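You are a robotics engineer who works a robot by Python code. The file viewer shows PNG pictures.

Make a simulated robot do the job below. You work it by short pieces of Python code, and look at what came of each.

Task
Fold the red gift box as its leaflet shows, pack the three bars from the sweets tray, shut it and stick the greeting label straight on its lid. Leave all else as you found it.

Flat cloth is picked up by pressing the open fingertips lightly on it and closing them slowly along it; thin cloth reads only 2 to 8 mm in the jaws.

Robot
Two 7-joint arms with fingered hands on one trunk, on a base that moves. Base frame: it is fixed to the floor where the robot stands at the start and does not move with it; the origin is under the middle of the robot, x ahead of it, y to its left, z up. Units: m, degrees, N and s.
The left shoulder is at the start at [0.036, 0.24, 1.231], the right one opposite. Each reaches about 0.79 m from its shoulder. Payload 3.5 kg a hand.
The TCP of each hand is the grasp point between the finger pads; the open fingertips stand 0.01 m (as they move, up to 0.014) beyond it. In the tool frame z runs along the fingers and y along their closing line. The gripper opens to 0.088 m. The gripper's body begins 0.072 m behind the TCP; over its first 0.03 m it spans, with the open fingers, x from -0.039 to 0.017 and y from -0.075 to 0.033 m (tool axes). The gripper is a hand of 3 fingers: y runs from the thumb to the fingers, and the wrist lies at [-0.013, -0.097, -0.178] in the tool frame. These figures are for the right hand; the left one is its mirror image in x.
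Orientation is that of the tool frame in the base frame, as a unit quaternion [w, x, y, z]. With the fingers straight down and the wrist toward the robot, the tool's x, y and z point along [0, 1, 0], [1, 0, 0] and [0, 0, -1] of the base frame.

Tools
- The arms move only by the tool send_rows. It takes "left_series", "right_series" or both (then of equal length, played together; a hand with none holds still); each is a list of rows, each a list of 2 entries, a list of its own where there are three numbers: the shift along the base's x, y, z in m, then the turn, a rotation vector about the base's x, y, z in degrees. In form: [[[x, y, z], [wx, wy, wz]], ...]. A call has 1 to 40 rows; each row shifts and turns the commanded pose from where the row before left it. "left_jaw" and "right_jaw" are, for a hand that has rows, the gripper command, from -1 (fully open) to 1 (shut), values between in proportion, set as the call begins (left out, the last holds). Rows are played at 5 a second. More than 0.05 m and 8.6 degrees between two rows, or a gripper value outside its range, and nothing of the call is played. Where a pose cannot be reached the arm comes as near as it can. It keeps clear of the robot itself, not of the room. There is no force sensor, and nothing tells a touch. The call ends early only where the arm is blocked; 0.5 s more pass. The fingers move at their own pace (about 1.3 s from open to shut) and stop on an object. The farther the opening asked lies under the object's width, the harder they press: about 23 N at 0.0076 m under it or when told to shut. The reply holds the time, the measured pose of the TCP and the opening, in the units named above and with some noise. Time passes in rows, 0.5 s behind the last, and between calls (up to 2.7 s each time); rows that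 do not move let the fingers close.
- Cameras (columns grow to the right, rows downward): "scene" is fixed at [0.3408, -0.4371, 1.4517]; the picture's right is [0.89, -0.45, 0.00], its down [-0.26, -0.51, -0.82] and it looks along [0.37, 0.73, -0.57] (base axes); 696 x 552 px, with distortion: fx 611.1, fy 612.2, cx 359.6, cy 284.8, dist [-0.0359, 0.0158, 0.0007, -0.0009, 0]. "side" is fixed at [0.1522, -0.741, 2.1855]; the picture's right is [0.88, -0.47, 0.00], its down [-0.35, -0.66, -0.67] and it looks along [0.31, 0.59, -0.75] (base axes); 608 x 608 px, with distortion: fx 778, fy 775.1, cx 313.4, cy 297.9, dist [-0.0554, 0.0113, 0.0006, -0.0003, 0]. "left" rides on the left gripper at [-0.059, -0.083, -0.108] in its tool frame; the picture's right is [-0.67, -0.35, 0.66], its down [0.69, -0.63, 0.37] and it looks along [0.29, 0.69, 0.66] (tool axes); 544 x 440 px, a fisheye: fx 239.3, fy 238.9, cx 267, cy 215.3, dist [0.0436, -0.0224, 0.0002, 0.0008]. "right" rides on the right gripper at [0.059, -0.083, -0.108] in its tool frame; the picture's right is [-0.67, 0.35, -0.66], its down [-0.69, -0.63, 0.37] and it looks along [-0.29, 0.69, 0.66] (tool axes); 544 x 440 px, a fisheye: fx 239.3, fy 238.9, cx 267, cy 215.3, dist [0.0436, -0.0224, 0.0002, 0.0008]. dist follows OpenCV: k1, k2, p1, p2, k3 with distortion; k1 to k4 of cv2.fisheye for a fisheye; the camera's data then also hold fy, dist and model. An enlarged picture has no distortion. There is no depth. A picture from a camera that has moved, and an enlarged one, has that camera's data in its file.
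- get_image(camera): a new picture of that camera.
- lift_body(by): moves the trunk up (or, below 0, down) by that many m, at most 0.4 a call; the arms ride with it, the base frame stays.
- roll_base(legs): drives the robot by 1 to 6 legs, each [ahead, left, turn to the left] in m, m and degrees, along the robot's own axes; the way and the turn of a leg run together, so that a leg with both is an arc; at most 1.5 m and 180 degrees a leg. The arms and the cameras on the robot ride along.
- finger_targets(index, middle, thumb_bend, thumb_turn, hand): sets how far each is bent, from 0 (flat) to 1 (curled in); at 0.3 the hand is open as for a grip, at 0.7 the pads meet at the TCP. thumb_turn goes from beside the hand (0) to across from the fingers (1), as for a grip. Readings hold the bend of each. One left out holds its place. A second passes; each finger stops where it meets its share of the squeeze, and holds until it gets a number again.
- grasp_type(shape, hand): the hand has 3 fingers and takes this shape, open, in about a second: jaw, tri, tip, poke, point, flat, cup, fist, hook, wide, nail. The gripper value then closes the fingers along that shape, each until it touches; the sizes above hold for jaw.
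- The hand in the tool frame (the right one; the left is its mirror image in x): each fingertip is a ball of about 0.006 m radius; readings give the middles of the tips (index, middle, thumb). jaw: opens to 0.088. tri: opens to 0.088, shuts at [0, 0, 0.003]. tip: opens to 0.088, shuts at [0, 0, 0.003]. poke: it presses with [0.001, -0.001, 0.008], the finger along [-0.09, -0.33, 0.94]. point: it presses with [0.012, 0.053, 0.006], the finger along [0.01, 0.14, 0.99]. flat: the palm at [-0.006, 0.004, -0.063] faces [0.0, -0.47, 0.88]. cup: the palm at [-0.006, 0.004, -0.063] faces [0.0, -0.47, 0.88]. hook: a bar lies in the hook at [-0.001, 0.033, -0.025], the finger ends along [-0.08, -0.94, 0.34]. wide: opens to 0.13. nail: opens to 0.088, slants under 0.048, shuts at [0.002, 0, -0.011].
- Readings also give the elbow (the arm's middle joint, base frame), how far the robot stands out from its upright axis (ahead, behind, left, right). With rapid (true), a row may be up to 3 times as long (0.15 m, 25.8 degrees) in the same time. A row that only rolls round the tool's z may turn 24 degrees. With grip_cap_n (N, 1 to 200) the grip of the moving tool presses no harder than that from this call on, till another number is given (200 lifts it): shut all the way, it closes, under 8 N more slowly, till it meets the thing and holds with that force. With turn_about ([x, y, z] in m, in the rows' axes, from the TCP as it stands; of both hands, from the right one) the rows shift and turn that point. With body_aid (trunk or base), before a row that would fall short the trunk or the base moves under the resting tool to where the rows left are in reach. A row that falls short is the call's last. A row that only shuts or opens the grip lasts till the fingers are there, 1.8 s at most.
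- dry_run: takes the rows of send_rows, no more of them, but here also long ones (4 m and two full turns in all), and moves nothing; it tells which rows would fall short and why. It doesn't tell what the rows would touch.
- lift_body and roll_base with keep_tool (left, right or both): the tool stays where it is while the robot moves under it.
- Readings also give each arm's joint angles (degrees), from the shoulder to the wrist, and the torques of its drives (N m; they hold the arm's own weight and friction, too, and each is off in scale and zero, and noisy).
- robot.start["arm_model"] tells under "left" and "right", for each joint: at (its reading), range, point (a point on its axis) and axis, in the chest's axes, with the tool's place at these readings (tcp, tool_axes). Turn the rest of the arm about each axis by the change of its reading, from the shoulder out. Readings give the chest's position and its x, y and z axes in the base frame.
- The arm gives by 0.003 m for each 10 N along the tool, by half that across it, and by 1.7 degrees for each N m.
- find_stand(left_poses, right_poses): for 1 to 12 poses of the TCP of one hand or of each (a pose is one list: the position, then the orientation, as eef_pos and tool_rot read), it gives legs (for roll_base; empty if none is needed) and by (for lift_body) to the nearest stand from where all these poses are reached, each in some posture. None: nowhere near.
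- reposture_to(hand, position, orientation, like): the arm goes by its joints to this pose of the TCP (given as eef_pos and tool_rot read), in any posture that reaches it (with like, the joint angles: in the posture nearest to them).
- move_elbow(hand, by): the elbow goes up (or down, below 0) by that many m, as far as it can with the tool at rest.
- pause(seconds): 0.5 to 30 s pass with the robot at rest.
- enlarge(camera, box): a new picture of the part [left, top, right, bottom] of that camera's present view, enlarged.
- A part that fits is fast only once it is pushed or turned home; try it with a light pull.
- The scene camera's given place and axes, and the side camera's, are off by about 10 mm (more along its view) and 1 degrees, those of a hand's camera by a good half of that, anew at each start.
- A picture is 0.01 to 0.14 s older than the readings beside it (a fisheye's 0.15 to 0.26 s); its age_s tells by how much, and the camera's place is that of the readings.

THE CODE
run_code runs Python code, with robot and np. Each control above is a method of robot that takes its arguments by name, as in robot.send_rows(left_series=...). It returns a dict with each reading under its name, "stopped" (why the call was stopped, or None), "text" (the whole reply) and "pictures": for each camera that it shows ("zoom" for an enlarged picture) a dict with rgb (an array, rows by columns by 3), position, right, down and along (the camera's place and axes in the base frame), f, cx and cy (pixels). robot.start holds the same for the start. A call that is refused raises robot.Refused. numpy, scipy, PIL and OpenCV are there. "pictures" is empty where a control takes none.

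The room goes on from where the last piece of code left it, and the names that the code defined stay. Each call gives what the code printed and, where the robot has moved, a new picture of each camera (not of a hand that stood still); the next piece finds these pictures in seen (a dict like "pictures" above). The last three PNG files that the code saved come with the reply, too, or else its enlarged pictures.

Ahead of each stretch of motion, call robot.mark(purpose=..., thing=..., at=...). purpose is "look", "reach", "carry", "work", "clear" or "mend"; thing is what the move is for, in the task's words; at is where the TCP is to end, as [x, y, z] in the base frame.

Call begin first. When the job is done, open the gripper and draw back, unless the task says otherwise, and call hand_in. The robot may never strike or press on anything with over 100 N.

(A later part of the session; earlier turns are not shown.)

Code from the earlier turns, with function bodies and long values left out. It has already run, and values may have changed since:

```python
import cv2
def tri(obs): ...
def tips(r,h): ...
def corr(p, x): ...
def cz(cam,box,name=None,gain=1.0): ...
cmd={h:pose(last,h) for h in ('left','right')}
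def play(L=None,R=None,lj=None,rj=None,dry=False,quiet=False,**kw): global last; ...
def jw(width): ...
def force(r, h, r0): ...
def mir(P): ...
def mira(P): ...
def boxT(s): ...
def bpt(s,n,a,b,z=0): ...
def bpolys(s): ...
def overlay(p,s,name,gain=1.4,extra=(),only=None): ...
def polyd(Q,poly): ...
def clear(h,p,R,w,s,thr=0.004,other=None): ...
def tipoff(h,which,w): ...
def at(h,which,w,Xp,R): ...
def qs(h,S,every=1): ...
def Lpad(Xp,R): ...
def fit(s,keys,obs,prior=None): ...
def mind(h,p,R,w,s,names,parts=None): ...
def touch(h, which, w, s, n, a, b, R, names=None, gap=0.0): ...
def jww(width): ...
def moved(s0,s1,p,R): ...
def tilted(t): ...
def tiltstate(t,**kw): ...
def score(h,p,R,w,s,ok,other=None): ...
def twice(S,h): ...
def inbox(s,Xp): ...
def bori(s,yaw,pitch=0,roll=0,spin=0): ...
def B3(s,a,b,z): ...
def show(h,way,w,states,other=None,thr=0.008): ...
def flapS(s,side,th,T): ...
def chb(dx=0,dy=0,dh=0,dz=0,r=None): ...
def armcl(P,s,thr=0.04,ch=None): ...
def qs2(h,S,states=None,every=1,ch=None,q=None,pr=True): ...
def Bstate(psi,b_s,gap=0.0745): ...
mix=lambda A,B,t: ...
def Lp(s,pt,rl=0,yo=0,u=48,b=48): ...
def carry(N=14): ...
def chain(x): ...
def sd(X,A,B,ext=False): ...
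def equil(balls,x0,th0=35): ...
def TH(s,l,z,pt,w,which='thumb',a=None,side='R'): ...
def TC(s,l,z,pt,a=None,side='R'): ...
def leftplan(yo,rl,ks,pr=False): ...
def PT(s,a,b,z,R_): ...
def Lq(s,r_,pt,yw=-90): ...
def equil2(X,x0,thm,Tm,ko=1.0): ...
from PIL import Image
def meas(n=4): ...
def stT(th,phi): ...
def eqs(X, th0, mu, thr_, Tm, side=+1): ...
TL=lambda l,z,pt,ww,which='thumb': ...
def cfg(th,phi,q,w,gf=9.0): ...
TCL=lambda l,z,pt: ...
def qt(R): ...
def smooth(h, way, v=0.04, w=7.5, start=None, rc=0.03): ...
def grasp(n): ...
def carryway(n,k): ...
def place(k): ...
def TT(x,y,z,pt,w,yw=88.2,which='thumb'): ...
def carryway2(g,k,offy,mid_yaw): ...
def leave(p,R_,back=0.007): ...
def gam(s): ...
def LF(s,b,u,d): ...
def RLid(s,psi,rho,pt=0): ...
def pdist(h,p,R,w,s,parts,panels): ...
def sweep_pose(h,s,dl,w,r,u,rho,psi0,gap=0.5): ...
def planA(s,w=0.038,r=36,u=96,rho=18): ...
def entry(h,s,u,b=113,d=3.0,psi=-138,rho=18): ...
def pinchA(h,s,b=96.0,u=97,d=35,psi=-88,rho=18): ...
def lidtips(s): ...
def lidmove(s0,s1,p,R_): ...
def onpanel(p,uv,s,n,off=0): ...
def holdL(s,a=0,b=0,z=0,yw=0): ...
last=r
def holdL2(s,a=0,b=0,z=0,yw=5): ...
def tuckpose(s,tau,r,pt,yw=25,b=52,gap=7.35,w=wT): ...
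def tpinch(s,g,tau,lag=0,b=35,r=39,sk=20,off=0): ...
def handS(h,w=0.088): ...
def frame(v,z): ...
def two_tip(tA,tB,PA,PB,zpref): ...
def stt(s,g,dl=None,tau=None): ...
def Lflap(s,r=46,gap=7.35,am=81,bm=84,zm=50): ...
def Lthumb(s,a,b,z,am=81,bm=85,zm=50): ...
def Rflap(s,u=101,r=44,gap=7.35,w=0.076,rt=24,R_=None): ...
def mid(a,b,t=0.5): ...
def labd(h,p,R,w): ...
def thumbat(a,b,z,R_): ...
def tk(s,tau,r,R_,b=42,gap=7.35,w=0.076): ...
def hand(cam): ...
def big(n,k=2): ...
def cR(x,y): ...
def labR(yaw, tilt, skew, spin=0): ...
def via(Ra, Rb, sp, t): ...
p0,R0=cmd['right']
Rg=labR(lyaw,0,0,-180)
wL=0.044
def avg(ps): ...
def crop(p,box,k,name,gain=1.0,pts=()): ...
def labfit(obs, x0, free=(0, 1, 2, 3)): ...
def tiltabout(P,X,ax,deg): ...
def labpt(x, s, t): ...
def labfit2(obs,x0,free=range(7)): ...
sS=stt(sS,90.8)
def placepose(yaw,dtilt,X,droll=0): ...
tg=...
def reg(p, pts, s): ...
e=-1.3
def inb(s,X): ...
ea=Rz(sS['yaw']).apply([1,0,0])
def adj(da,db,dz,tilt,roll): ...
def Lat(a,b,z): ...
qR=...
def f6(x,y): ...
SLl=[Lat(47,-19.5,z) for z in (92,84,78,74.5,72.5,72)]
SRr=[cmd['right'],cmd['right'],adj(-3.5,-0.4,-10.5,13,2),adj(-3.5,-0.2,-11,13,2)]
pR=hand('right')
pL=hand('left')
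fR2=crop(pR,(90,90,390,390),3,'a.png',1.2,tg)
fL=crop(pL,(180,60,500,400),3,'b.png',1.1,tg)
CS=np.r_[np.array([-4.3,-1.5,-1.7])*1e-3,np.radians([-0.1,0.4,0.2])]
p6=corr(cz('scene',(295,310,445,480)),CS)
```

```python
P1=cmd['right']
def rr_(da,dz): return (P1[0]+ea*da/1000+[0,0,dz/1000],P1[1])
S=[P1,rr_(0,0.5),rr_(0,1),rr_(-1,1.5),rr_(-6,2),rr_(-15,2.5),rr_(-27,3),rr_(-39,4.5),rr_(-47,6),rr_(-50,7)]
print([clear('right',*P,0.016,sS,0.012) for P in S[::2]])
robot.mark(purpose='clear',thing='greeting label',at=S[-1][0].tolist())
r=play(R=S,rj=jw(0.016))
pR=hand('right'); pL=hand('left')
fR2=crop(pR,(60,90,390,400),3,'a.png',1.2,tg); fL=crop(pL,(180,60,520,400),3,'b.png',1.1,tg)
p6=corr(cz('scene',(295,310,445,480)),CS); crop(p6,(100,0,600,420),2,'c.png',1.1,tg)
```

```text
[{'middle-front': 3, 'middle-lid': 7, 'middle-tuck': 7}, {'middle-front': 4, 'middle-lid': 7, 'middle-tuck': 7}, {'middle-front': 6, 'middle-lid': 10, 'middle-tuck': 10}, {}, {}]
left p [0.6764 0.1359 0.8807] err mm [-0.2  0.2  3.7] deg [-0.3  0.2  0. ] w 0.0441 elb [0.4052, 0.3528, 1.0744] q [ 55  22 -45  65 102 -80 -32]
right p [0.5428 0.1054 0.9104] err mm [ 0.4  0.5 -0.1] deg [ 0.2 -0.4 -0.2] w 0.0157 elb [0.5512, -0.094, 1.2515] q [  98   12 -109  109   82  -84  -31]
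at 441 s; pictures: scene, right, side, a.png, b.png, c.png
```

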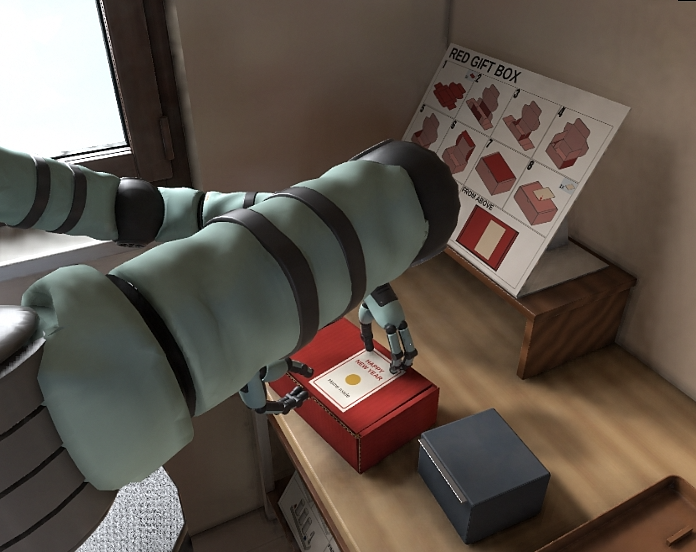

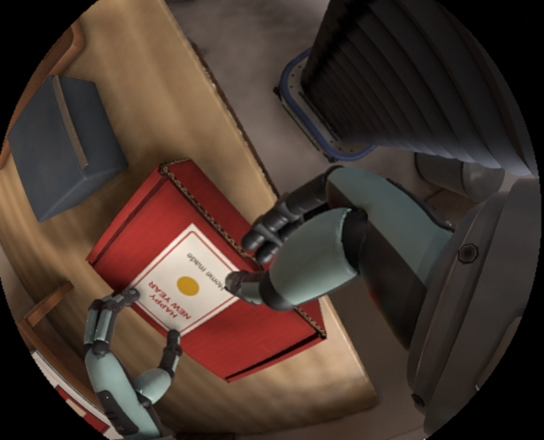

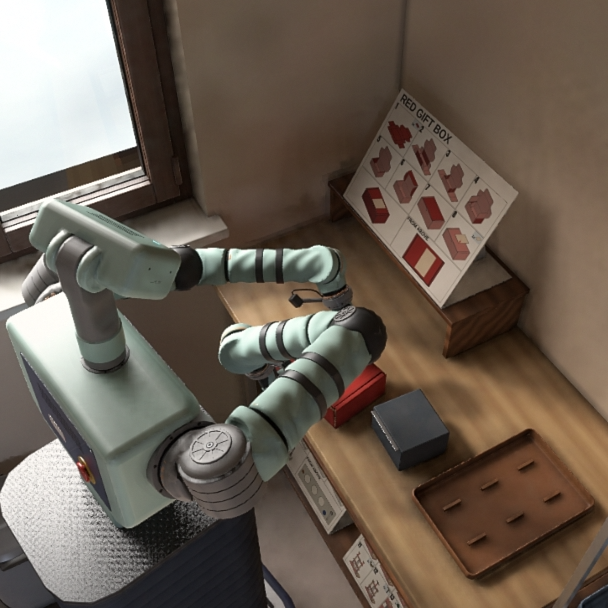

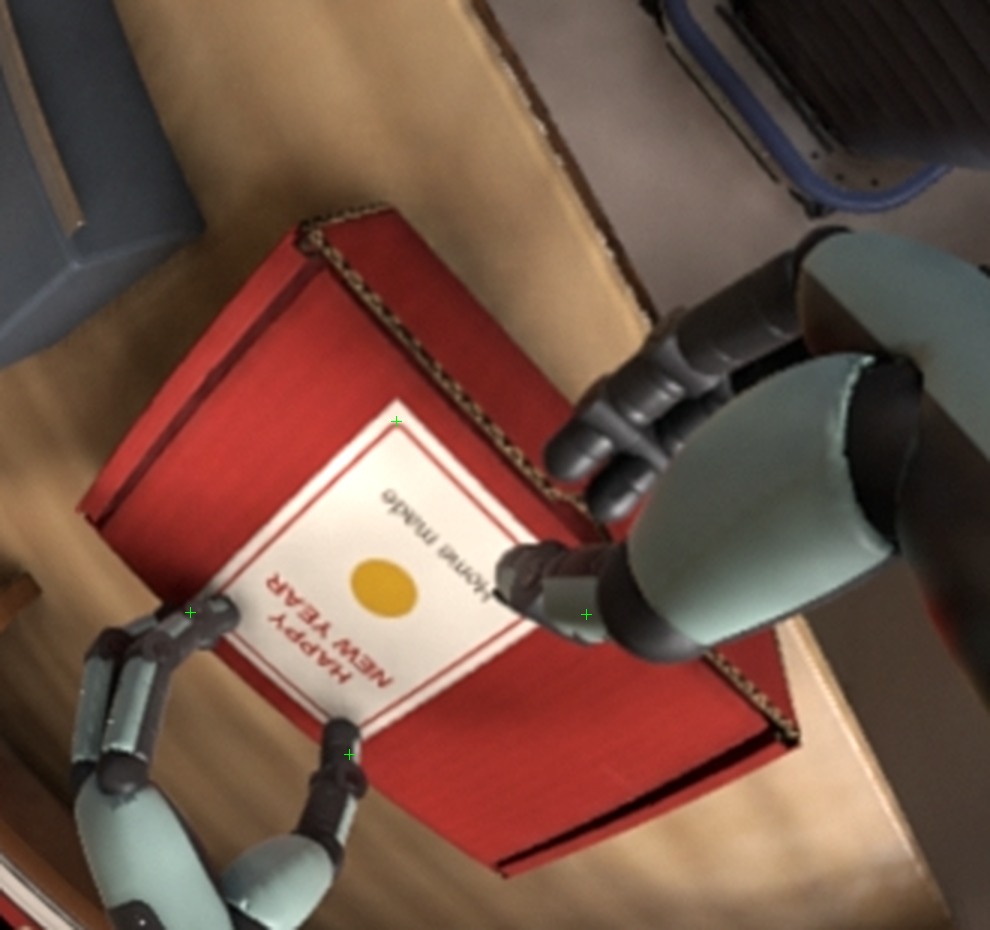

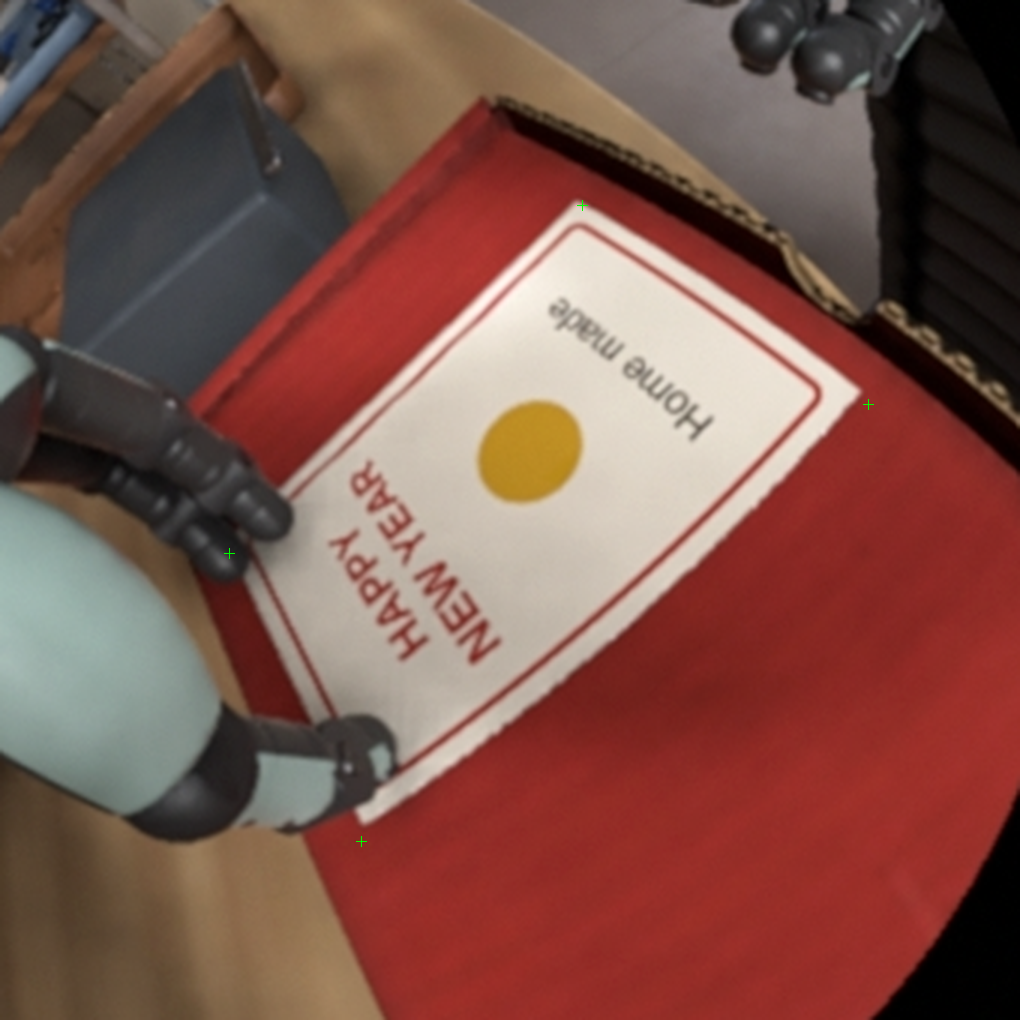

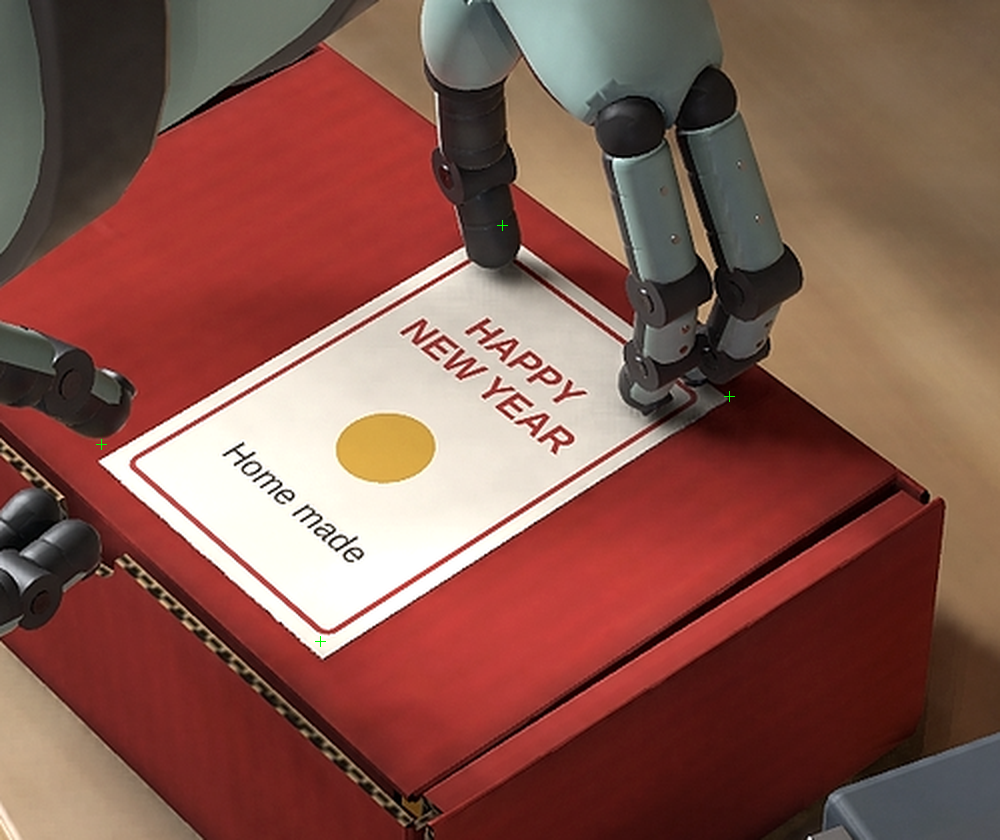

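```python
def zt(a): return 75.5-0.028*(47-a)
SLl=[];a0=47
for a in (28,9,-10,-29,-46):
    SLl+=[Lat(a0,-20,zt(a0)+3),Lat((a0+a)/2,-20,zt(a)+6),Lat(a,-20,zt(a)+4),Lat(a,-20,zt(a)-1),Lat(a,-20,zt(a)-3.3),Lat(a,-20,zt(a)-3.3)]; a0=a
P2=cmd['right']
RF=labR(12,25,20,-115)
SRr=smooth('right',[(P2[0]-0.012*ea+[0,-0.02,0.025],mix(P2[1],RF,0.1)),(np.array([0.535,-0.02,0.975]),mix(P2[1],RF,0.5)),(np.array([0.54,-0.17,1.0]),RF)],v=0.03,w=6)
print(len(SLl),len(SRr))
for i,P in enumerate(SRr):
    c=clear('right',*P,0.088 if i>2 else 0.05,sS,0.02,other=(*SLl[i],wL))
    if c: print(i,c)
qs2('right',SRr,sS,every=3); qs2('left',SLl,sS,every=10)
d=play(L=SLl,R=SRr,dry=True)
```

```text
30 12
2 [0.532 0.058 0.945] [  96   19 -106  122   87 -101  -32] err 0.000 elb [ 0.56 -0.13  1.25] wr [0.41 0.06 1.1 ] {}
5 [ 0.535 -0.018  0.973] [  97   29 -111  137   87 -115  -35] err 0.000 elb [ 0.57 -0.18  1.27] wr [ 0.39 -0.01  1.12] {}
8 [ 0.538 -0.099  0.988] [ 145  -20 -144  141   66  -55  -17] err 0.020 elb [0.37 0.06 1.36] wr [ 0.38 -0.06  1.1 ] {}
11 [ 0.54 -0.17  1.  ] [ 148  -20 -144  141   79  -52  -21] err 0.061 elb [0.36 0.06 1.37] wr [ 0.38 -0.05  1.11] {}
9 [0.64  0.127 0.878] [ 52  27 -50  77 101 -75 -26] err 0.000 elb [0.39 0.38 1.07] wr [0.63 0.22 1.06] {}
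19 [0.612 0.121 0.884] [ 51  32 -54  87  99 -72 -20] err 0.000 elb [0.38 0.4  1.07] wr [0.6  0.22 1.06] {}
29 [0.586 0.115 0.875] [ 50  35 -59  93  96 -67 -17] err 0.000 elb [0.37 0.41 1.07] wr [0.58 0.21 1.05] {}
30 rows; right hand would fall short: row 8, 9, 10, 11, 12 (row 8: the arm would meet the robot's body; short by 0.011 m and 2.0 degrees; the last pose is in reach with the trunk moved by 0.1 m; with body_aid the robot looks for a place from which the rows are in reach)
left fingertips at the last pose, as now bent (base frame): [[0.587, 0.087, 0.872], [0.6, 0.09, 0.872], [0.579, 0.144, 0.873]]
right fingertips at the last pose, as now bent (base frame): [[0.549, -0.181, 0.995], [0.542, -0.176, 0.984], [0.538, -0.156, 1.006]]
at 441 s; pictures: scene, side
```

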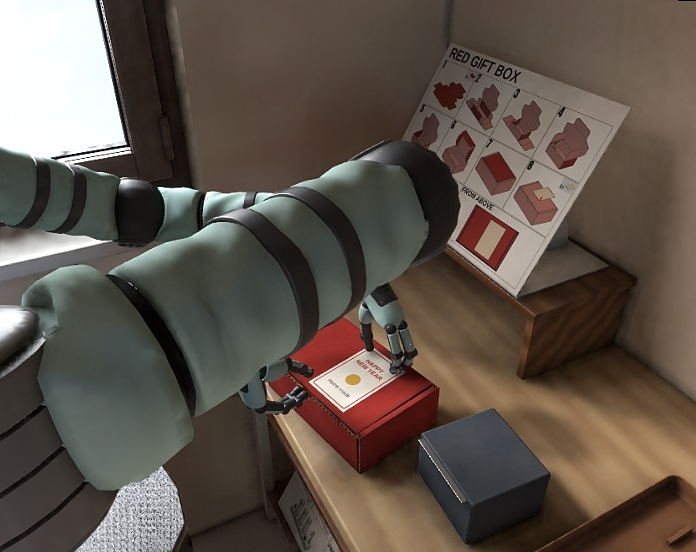

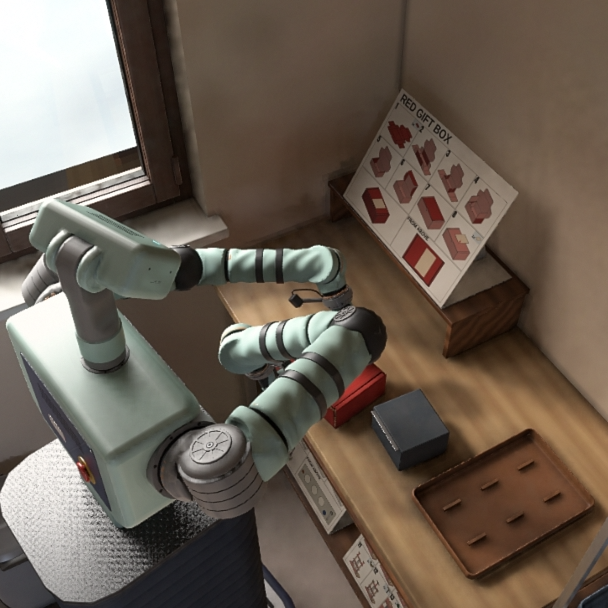

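```python
RF=via(R0,Rg,-180,0.5)
sp=-85
SRr=smooth('right',[(P2[0]-0.008*ea+[0,-0.02,0.02],mix(P2[1],RF,0.1)),(np.array([0.555,-0.01,0.955]),mix(P2[1],RF,0.55)),(np.array([0.585,-0.13,0.975]),RF)],v=0.03,w=6.5)
print(len(SRr))
for i,P in enumerate(SRr):
    c=clear('right',*P,0.088 if i>2 else 0.05,sS,0.025,other=(*SLl[i],wL))
    if c: print(i,c)
qs2('right',SRr,sS,every=3)
d=play(L=SLl,R=SRr,dry=True)
```

```text
17
2 [0.538 0.067 0.934] [  87   28 -100  123   73  -91  -23] err 0.000 elb [ 0.57 -0.18  1.22] wr [0.43 0.04 1.11] {}
5 [0.546 0.033 0.944] [ 73  42 -90 132  59 -87 -20] err 0.000 elb [ 0.56 -0.28  1.17] wr [ 0.45 -0.02  1.11] {}
8 [ 0.555 -0.009  0.954] [ 57  57 -79 140  45 -74 -21] err 0.000 elb [ 0.52 -0.37  1.15] wr [ 0.46 -0.09  1.11] {}
11 [ 0.566 -0.055  0.962] [ 10  48 -31 141  53 -71 -53] err 0.001 elb [ 0.36 -0.42  1.02] wr [ 0.46 -0.16  1.1 ] {}
14 [ 0.579 -0.105  0.971] [ -1  63 -23 140  49 -39 -49] err 0.000 elb [ 0.32 -0.48  1.08] wr [ 0.47 -0.23  1.08] {}
16 [ 0.585 -0.13   0.975] [ -7  69 -20 138  44 -24 -44] err 0.000 elb [ 0.31 -0.5   1.11] wr [ 0.47 -0.26  1.08] {}
30 rows; every row is in reach
left fingertips at the last pose, as now bent (base frame): [[0.587, 0.087, 0.872], [0.6, 0.09, 0.872], [0.579, 0.144, 0.873]]
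right fingertips at the last pose, as now bent (base frame): [[0.582, -0.115, 0.97], [0.591, -0.114, 0.981], [0.591, -0.143, 0.973]]
at 441 s; pictures: scene, side
```

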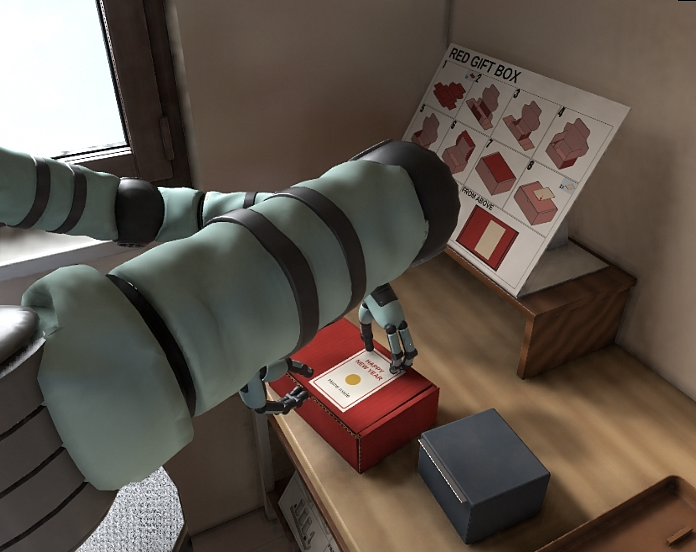

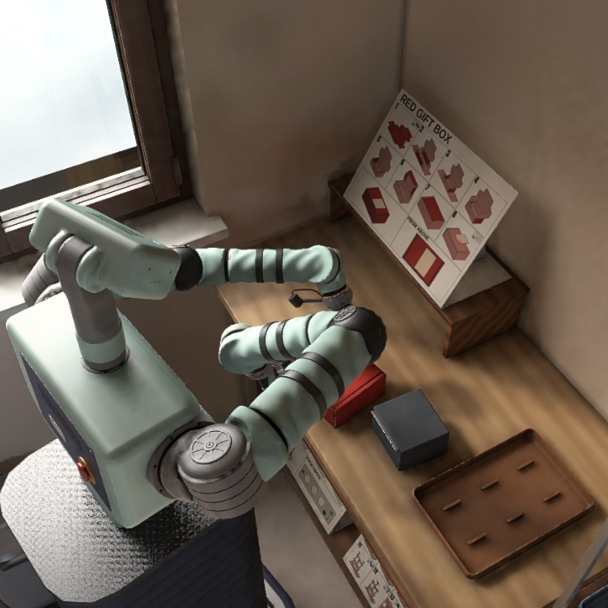

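```python
SRr=smooth('right',[(P2[0]-0.006*ea+[0,-0.02,0.018],mix(P2[1],RF,0.1)),(np.array([0.565,-0.015,0.94]),mix(P2[1],RF,0.55)),(np.array([0.595,-0.135,0.962]),RF)],v=0.03,w=6.5)
bad=[(i,c) for i,P in enumerate(SRr) for c in [clear('right',*P,0.088 if i>2 else 0.05,sS,0.012,other=(*SLl[i],wL))] if c]; print(bad)
d=play(L=SLl,R=SRr,dry=True)
if 'every row is in reach' in d['text'] and not bad:
    robot.mark(purpose='work',thing='greeting label',at=SLl[-1][0].tolist())
    r=play(L=SLl,R=SRr,rj=-1.0)
    print(inb(sS,tips(last,'left')))
    p6=corr(cz('scene',(250,300,450,480),'a.png',1.2),CS); p5=cz('side',(262,305,402,445),'b.png',1.2)
```

```text
[]
30 rows; every row is in reach
left fingertips at the last pose, as now bent (base frame): [[0.587, 0.087, 0.872], [0.6, 0.09, 0.872], [0.579, 0.144, 0.873]]
right fingertips at the last pose, as now bent (base frame): [[0.593, -0.12, 0.957], [0.601, -0.119, 0.968], [0.601, -0.148, 0.96]]
left p [0.5864 0.1135 0.8771] err mm [ 0.4 -1.4  2.5] deg [-0.1  0.2  0. ] w 0.0441 elb [0.3533, 0.3957, 1.0458] q [ 45  31 -49  94  94 -77 -15]
right p [ 0.5956 -0.1331  0.9629] err mm [0.6 1.9 0.9] deg [-0.3  0.1 -0.2] w 0.0806 elb [0.3891, -0.4951, 1.2076] q [ 27  88 -64 137 -34 -22  43]
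[[-50.6 -49.6  71.9]
 [-37.1 -48.9  72.9]
 [-45.3   7.4  73.2]]
at 449 s; pictures: scene, right, left, side, a.png, b.png
```

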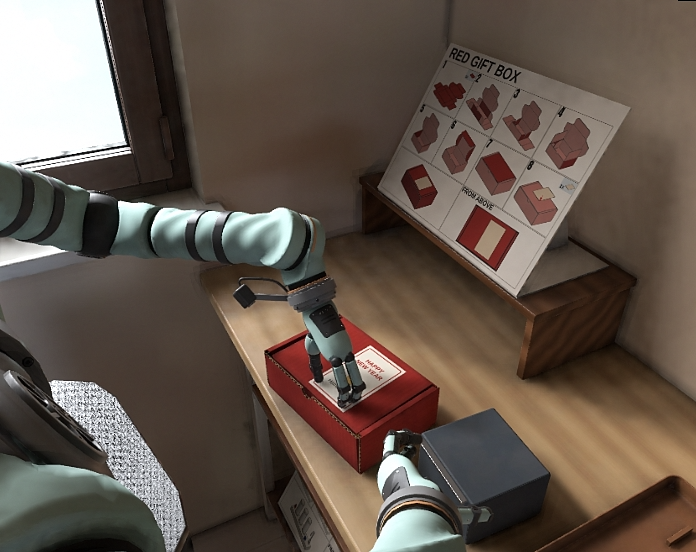

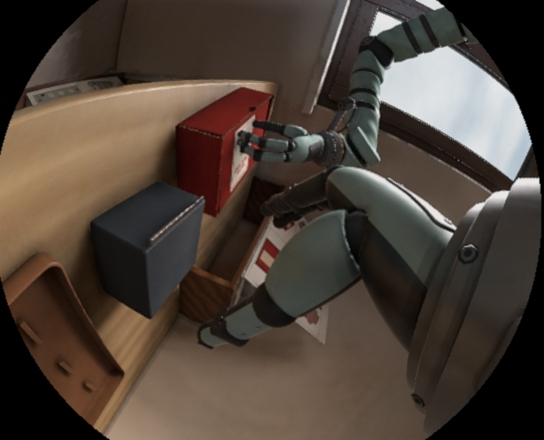

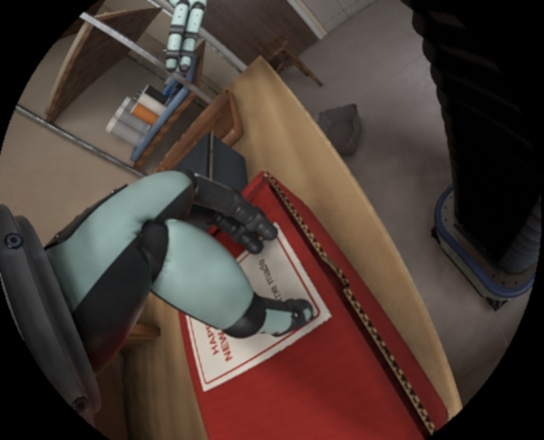

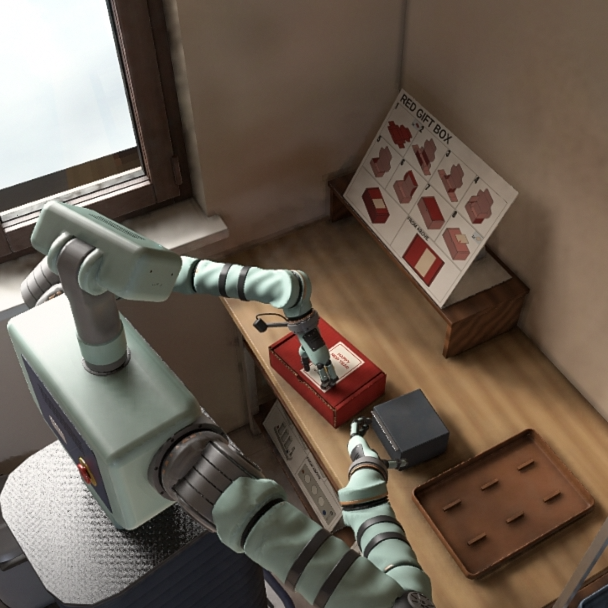

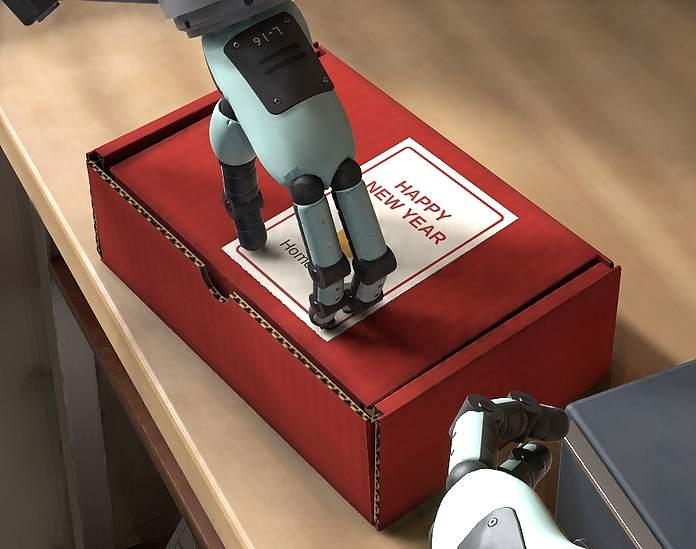

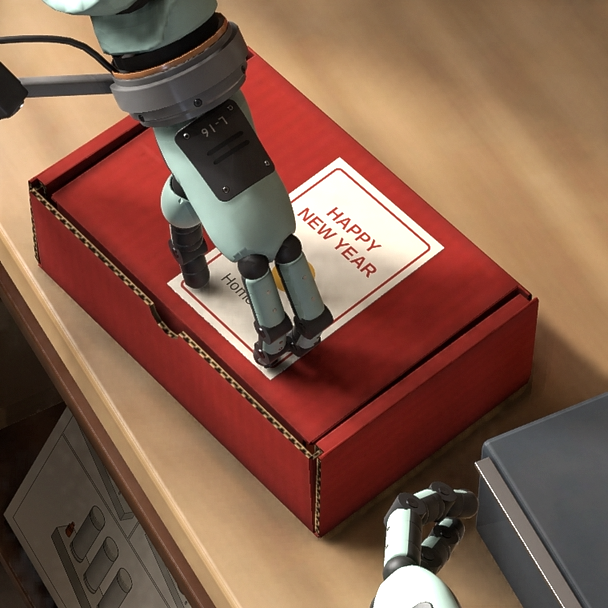

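```python
P3=cmd['left']; RFl=bori(sS,-55,12,0)
S=[(P3[0]+[0,0,0.012],P3[1])]
S+=smooth('left',[(P3[0]+[-0.003,0.015,0.06],mix(P3[1],RFl,0.1)),(np.array([0.55,0.31,0.99]),RFl)],v=0.035,w=6,start=S[0])
qs2('left',S,sS,every=3)
d=play(L=S,dry=True)
if 'every row is in reach' in d['text']:
    robot.mark(purpose='clear',thing='red gift box',at=S[-1][0].tolist())
    r=play(L=S,lj=-1.0)
    r=robot.pause(seconds=2.0)
    p6=corr(cz('scene',(250,300,450,480),'a.png',1.2),CS); p5=cz('side',(262,305,402,445),'b.png',1.2)
```

```text
2 [0.582 0.134 0.93 ] [ 50  40 -51 101  99 -74  -9] err 0.000 elb [0.36 0.43 1.09] wr [0.57 0.23 1.11] {}
5 [0.569 0.206 0.958] [ 43  55 -45 112  97 -64  -3] err 0.000 elb [0.3  0.49 1.11] wr [0.52 0.31 1.13] {}
8 [0.553 0.295 0.985] [ 30  71 -34 118  98 -51  -3] err 0.000 elb [0.22 0.53 1.15] wr [0.47 0.4  1.14] {}
9 [0.55 0.31 0.99] [ 27  73 -31 119  98 -49  -3] err 0.000 elb [0.2  0.54 1.15] wr [0.46 0.41 1.14] {}
10 rows; every row is in reach
left fingertips at the last pose, as now bent (base frame): [[0.567, 0.288, 0.994], [0.576, 0.298, 0.994], [0.529, 0.329, 0.982]]
left p [0.5513 0.311  0.9905] err mm [1.3 1.  0.5] deg [-0.3  0.2 -0.4] w 0.0881 elb [0.2004, 0.5234, 1.1076] q [ 21  64 -20 118  98 -62  -1]
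right p [ 0.5956 -0.1329  0.9619] err mm [ 0.6  2.1 -0.1] deg [-0.3  0.1 -0.2] w 0.0806 elb [0.3891, -0.4951, 1.2076] q [ 27  88 -64 136 -34 -22  43]
at 456 s; pictures: scene, left, side, a.png, b.png
```

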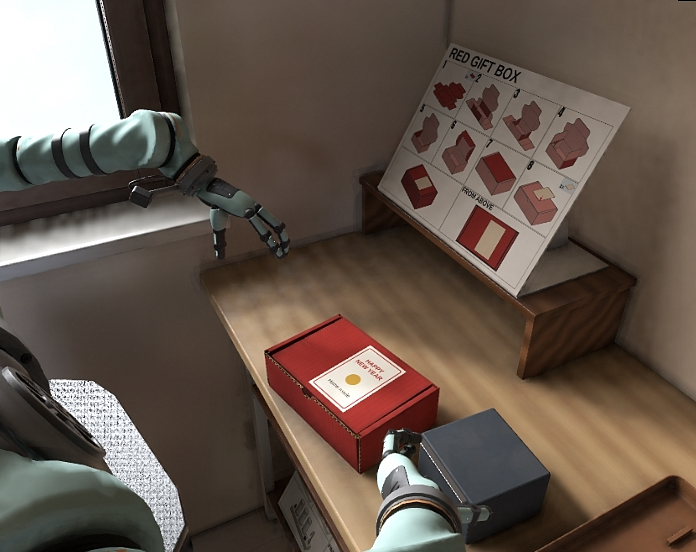

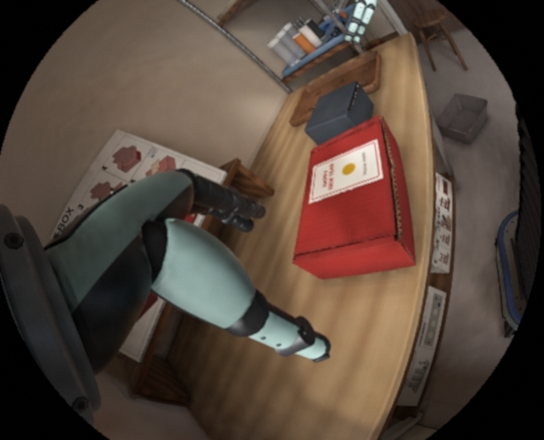

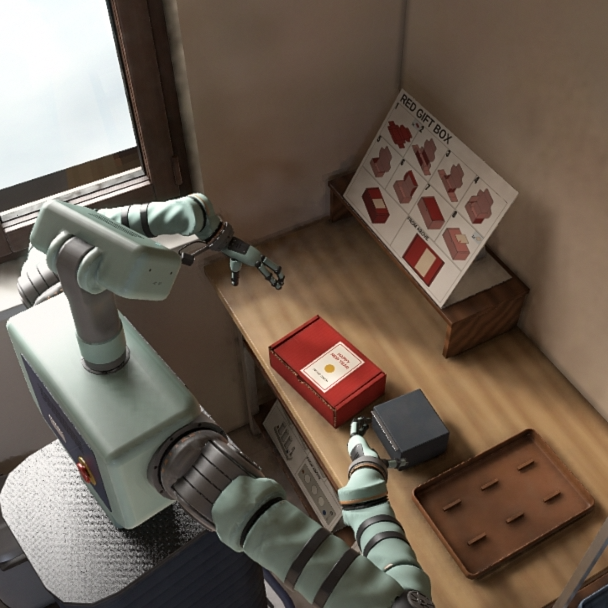

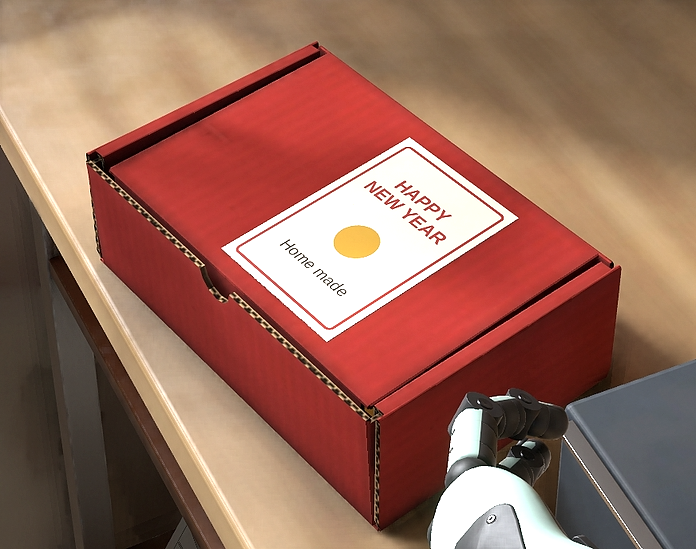

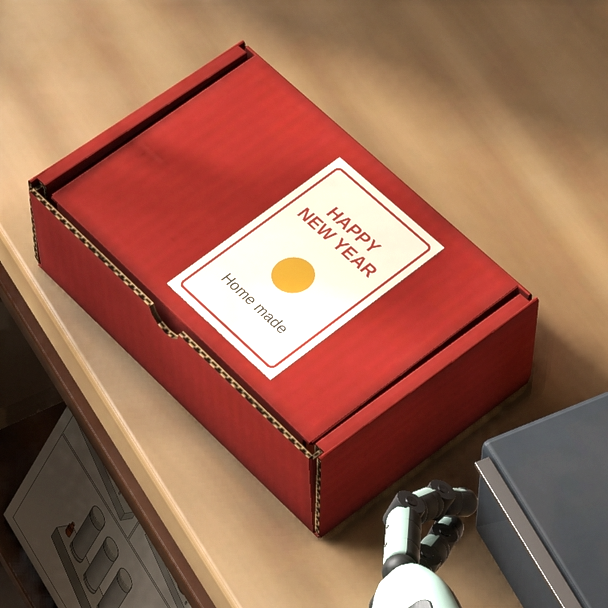

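```python
dst=np.float32([(66.5,97),(66.5,-97),(-66.5,-97),(-66.5,97)])
for nm,lid_,lab_ in (('side',[(253,56),(516,293),(311,445),(52,194)],[(340,157),(444,247),(271,379),(166,284)]),('scene',[(327,52),(600,259),(369,406),(110,166)],[(411,138),(519,219),(327,342),(221,247)])):
    H=cv2.getPerspectiveTransform(np.float32(lid_),dst); c=cv2.perspectiveTransform(np.float32([lab_]),H)[0]
    ax=(c[0]+c[1]-c[2]-c[3]); print(nm,np.round(c,1).tolist(),'centre',c.mean(0).round(1),'skew deg',np.degrees(np.arctan2(ax[1],ax[0])).round(2))
st=robot.start['pictures']; now={c:robot.get_image(camera=c)['pictures'][c] for c in ('side','scene')}
Image.fromarray(np.concatenate([st['side']['rgb'],now['side']['rgb']],1).astype(np.uint8)).save('a.png')
Image.fromarray(np.concatenate([st['scene']['rgb'],now['scene']['rgb']],1).astype(np.uint8)).save('b.png')
cz('scene',(295,335,415,425),'c.png',0.8)
```

```text
side [[57.099998474121094, 20.0], [58.79999923706055, -54.20000076293945], [-56.29999923706055, -56.79999923706055], [-58.70000076293945, 18.299999237060547]] centre [  0.2 -18.2] skew deg 1.08
scene [[55.79999923706055, 19.100000381469727], [56.79999923706055, -55.20000076293945], [-57.599998474121094, -58.0], [-58.29999923706055, 18.100000381469727]] centre [ -0.8 -19. ] skew deg 0.94
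at 459 s; pictures: a.png, b.png, c.png
```

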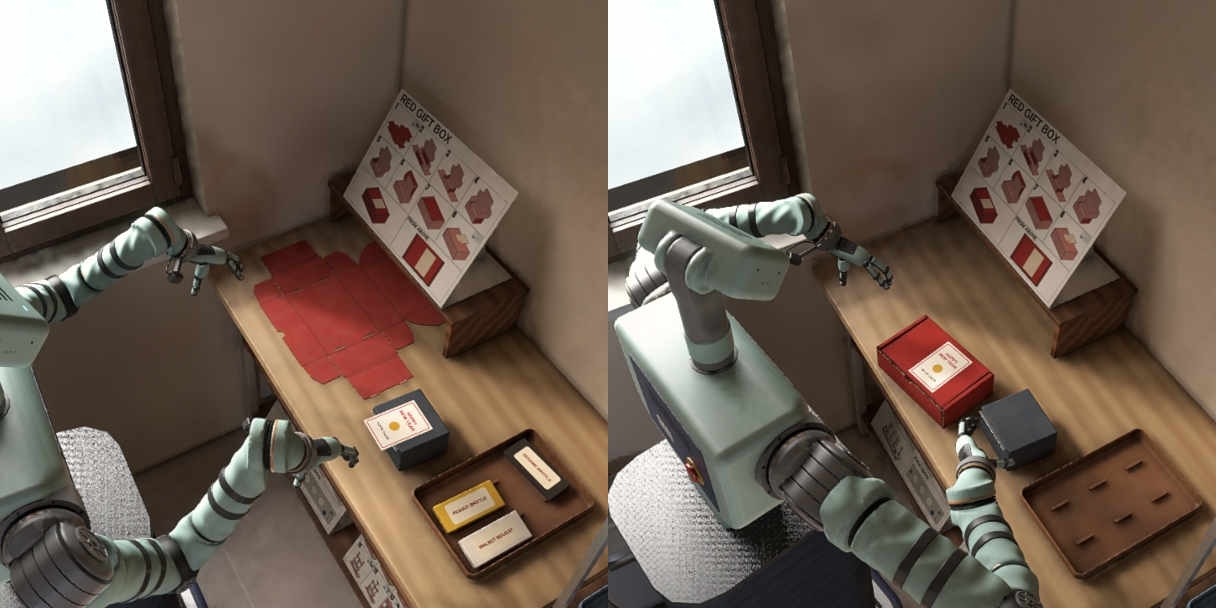

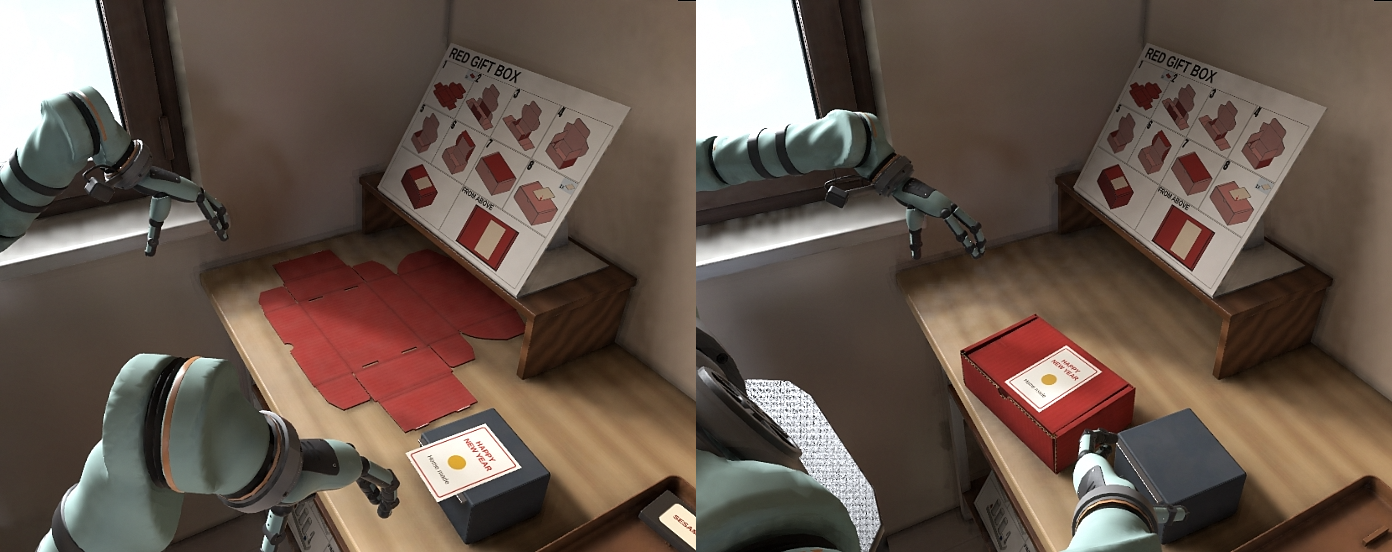

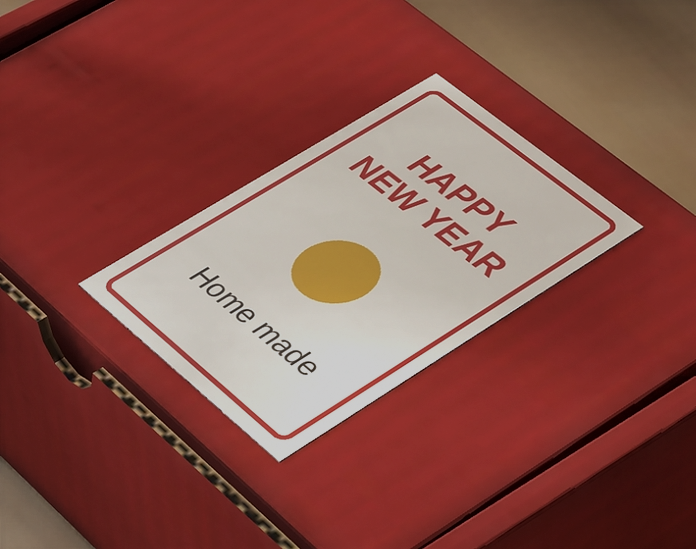

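```python
pm=cz('side',(280,322,320,362),'a.png',1.3)
print(onpanel(p5,(150,153),sS,'lid',-1.3)-[137,0], 'thumb pressed at u 91-97, b 82-85')
```

```text
[84. 85.] thumb pressed at u 91-97, b 82-85
at 461 s; pictures: a.png
```

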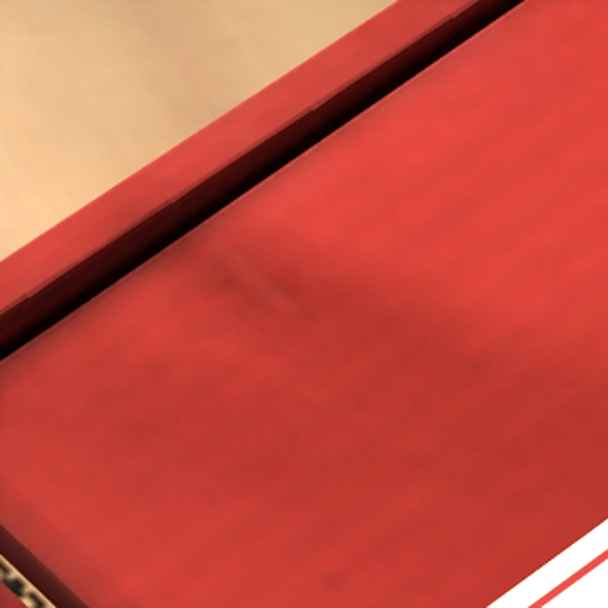

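Request:
hand_in()

```text
Handed in.
```

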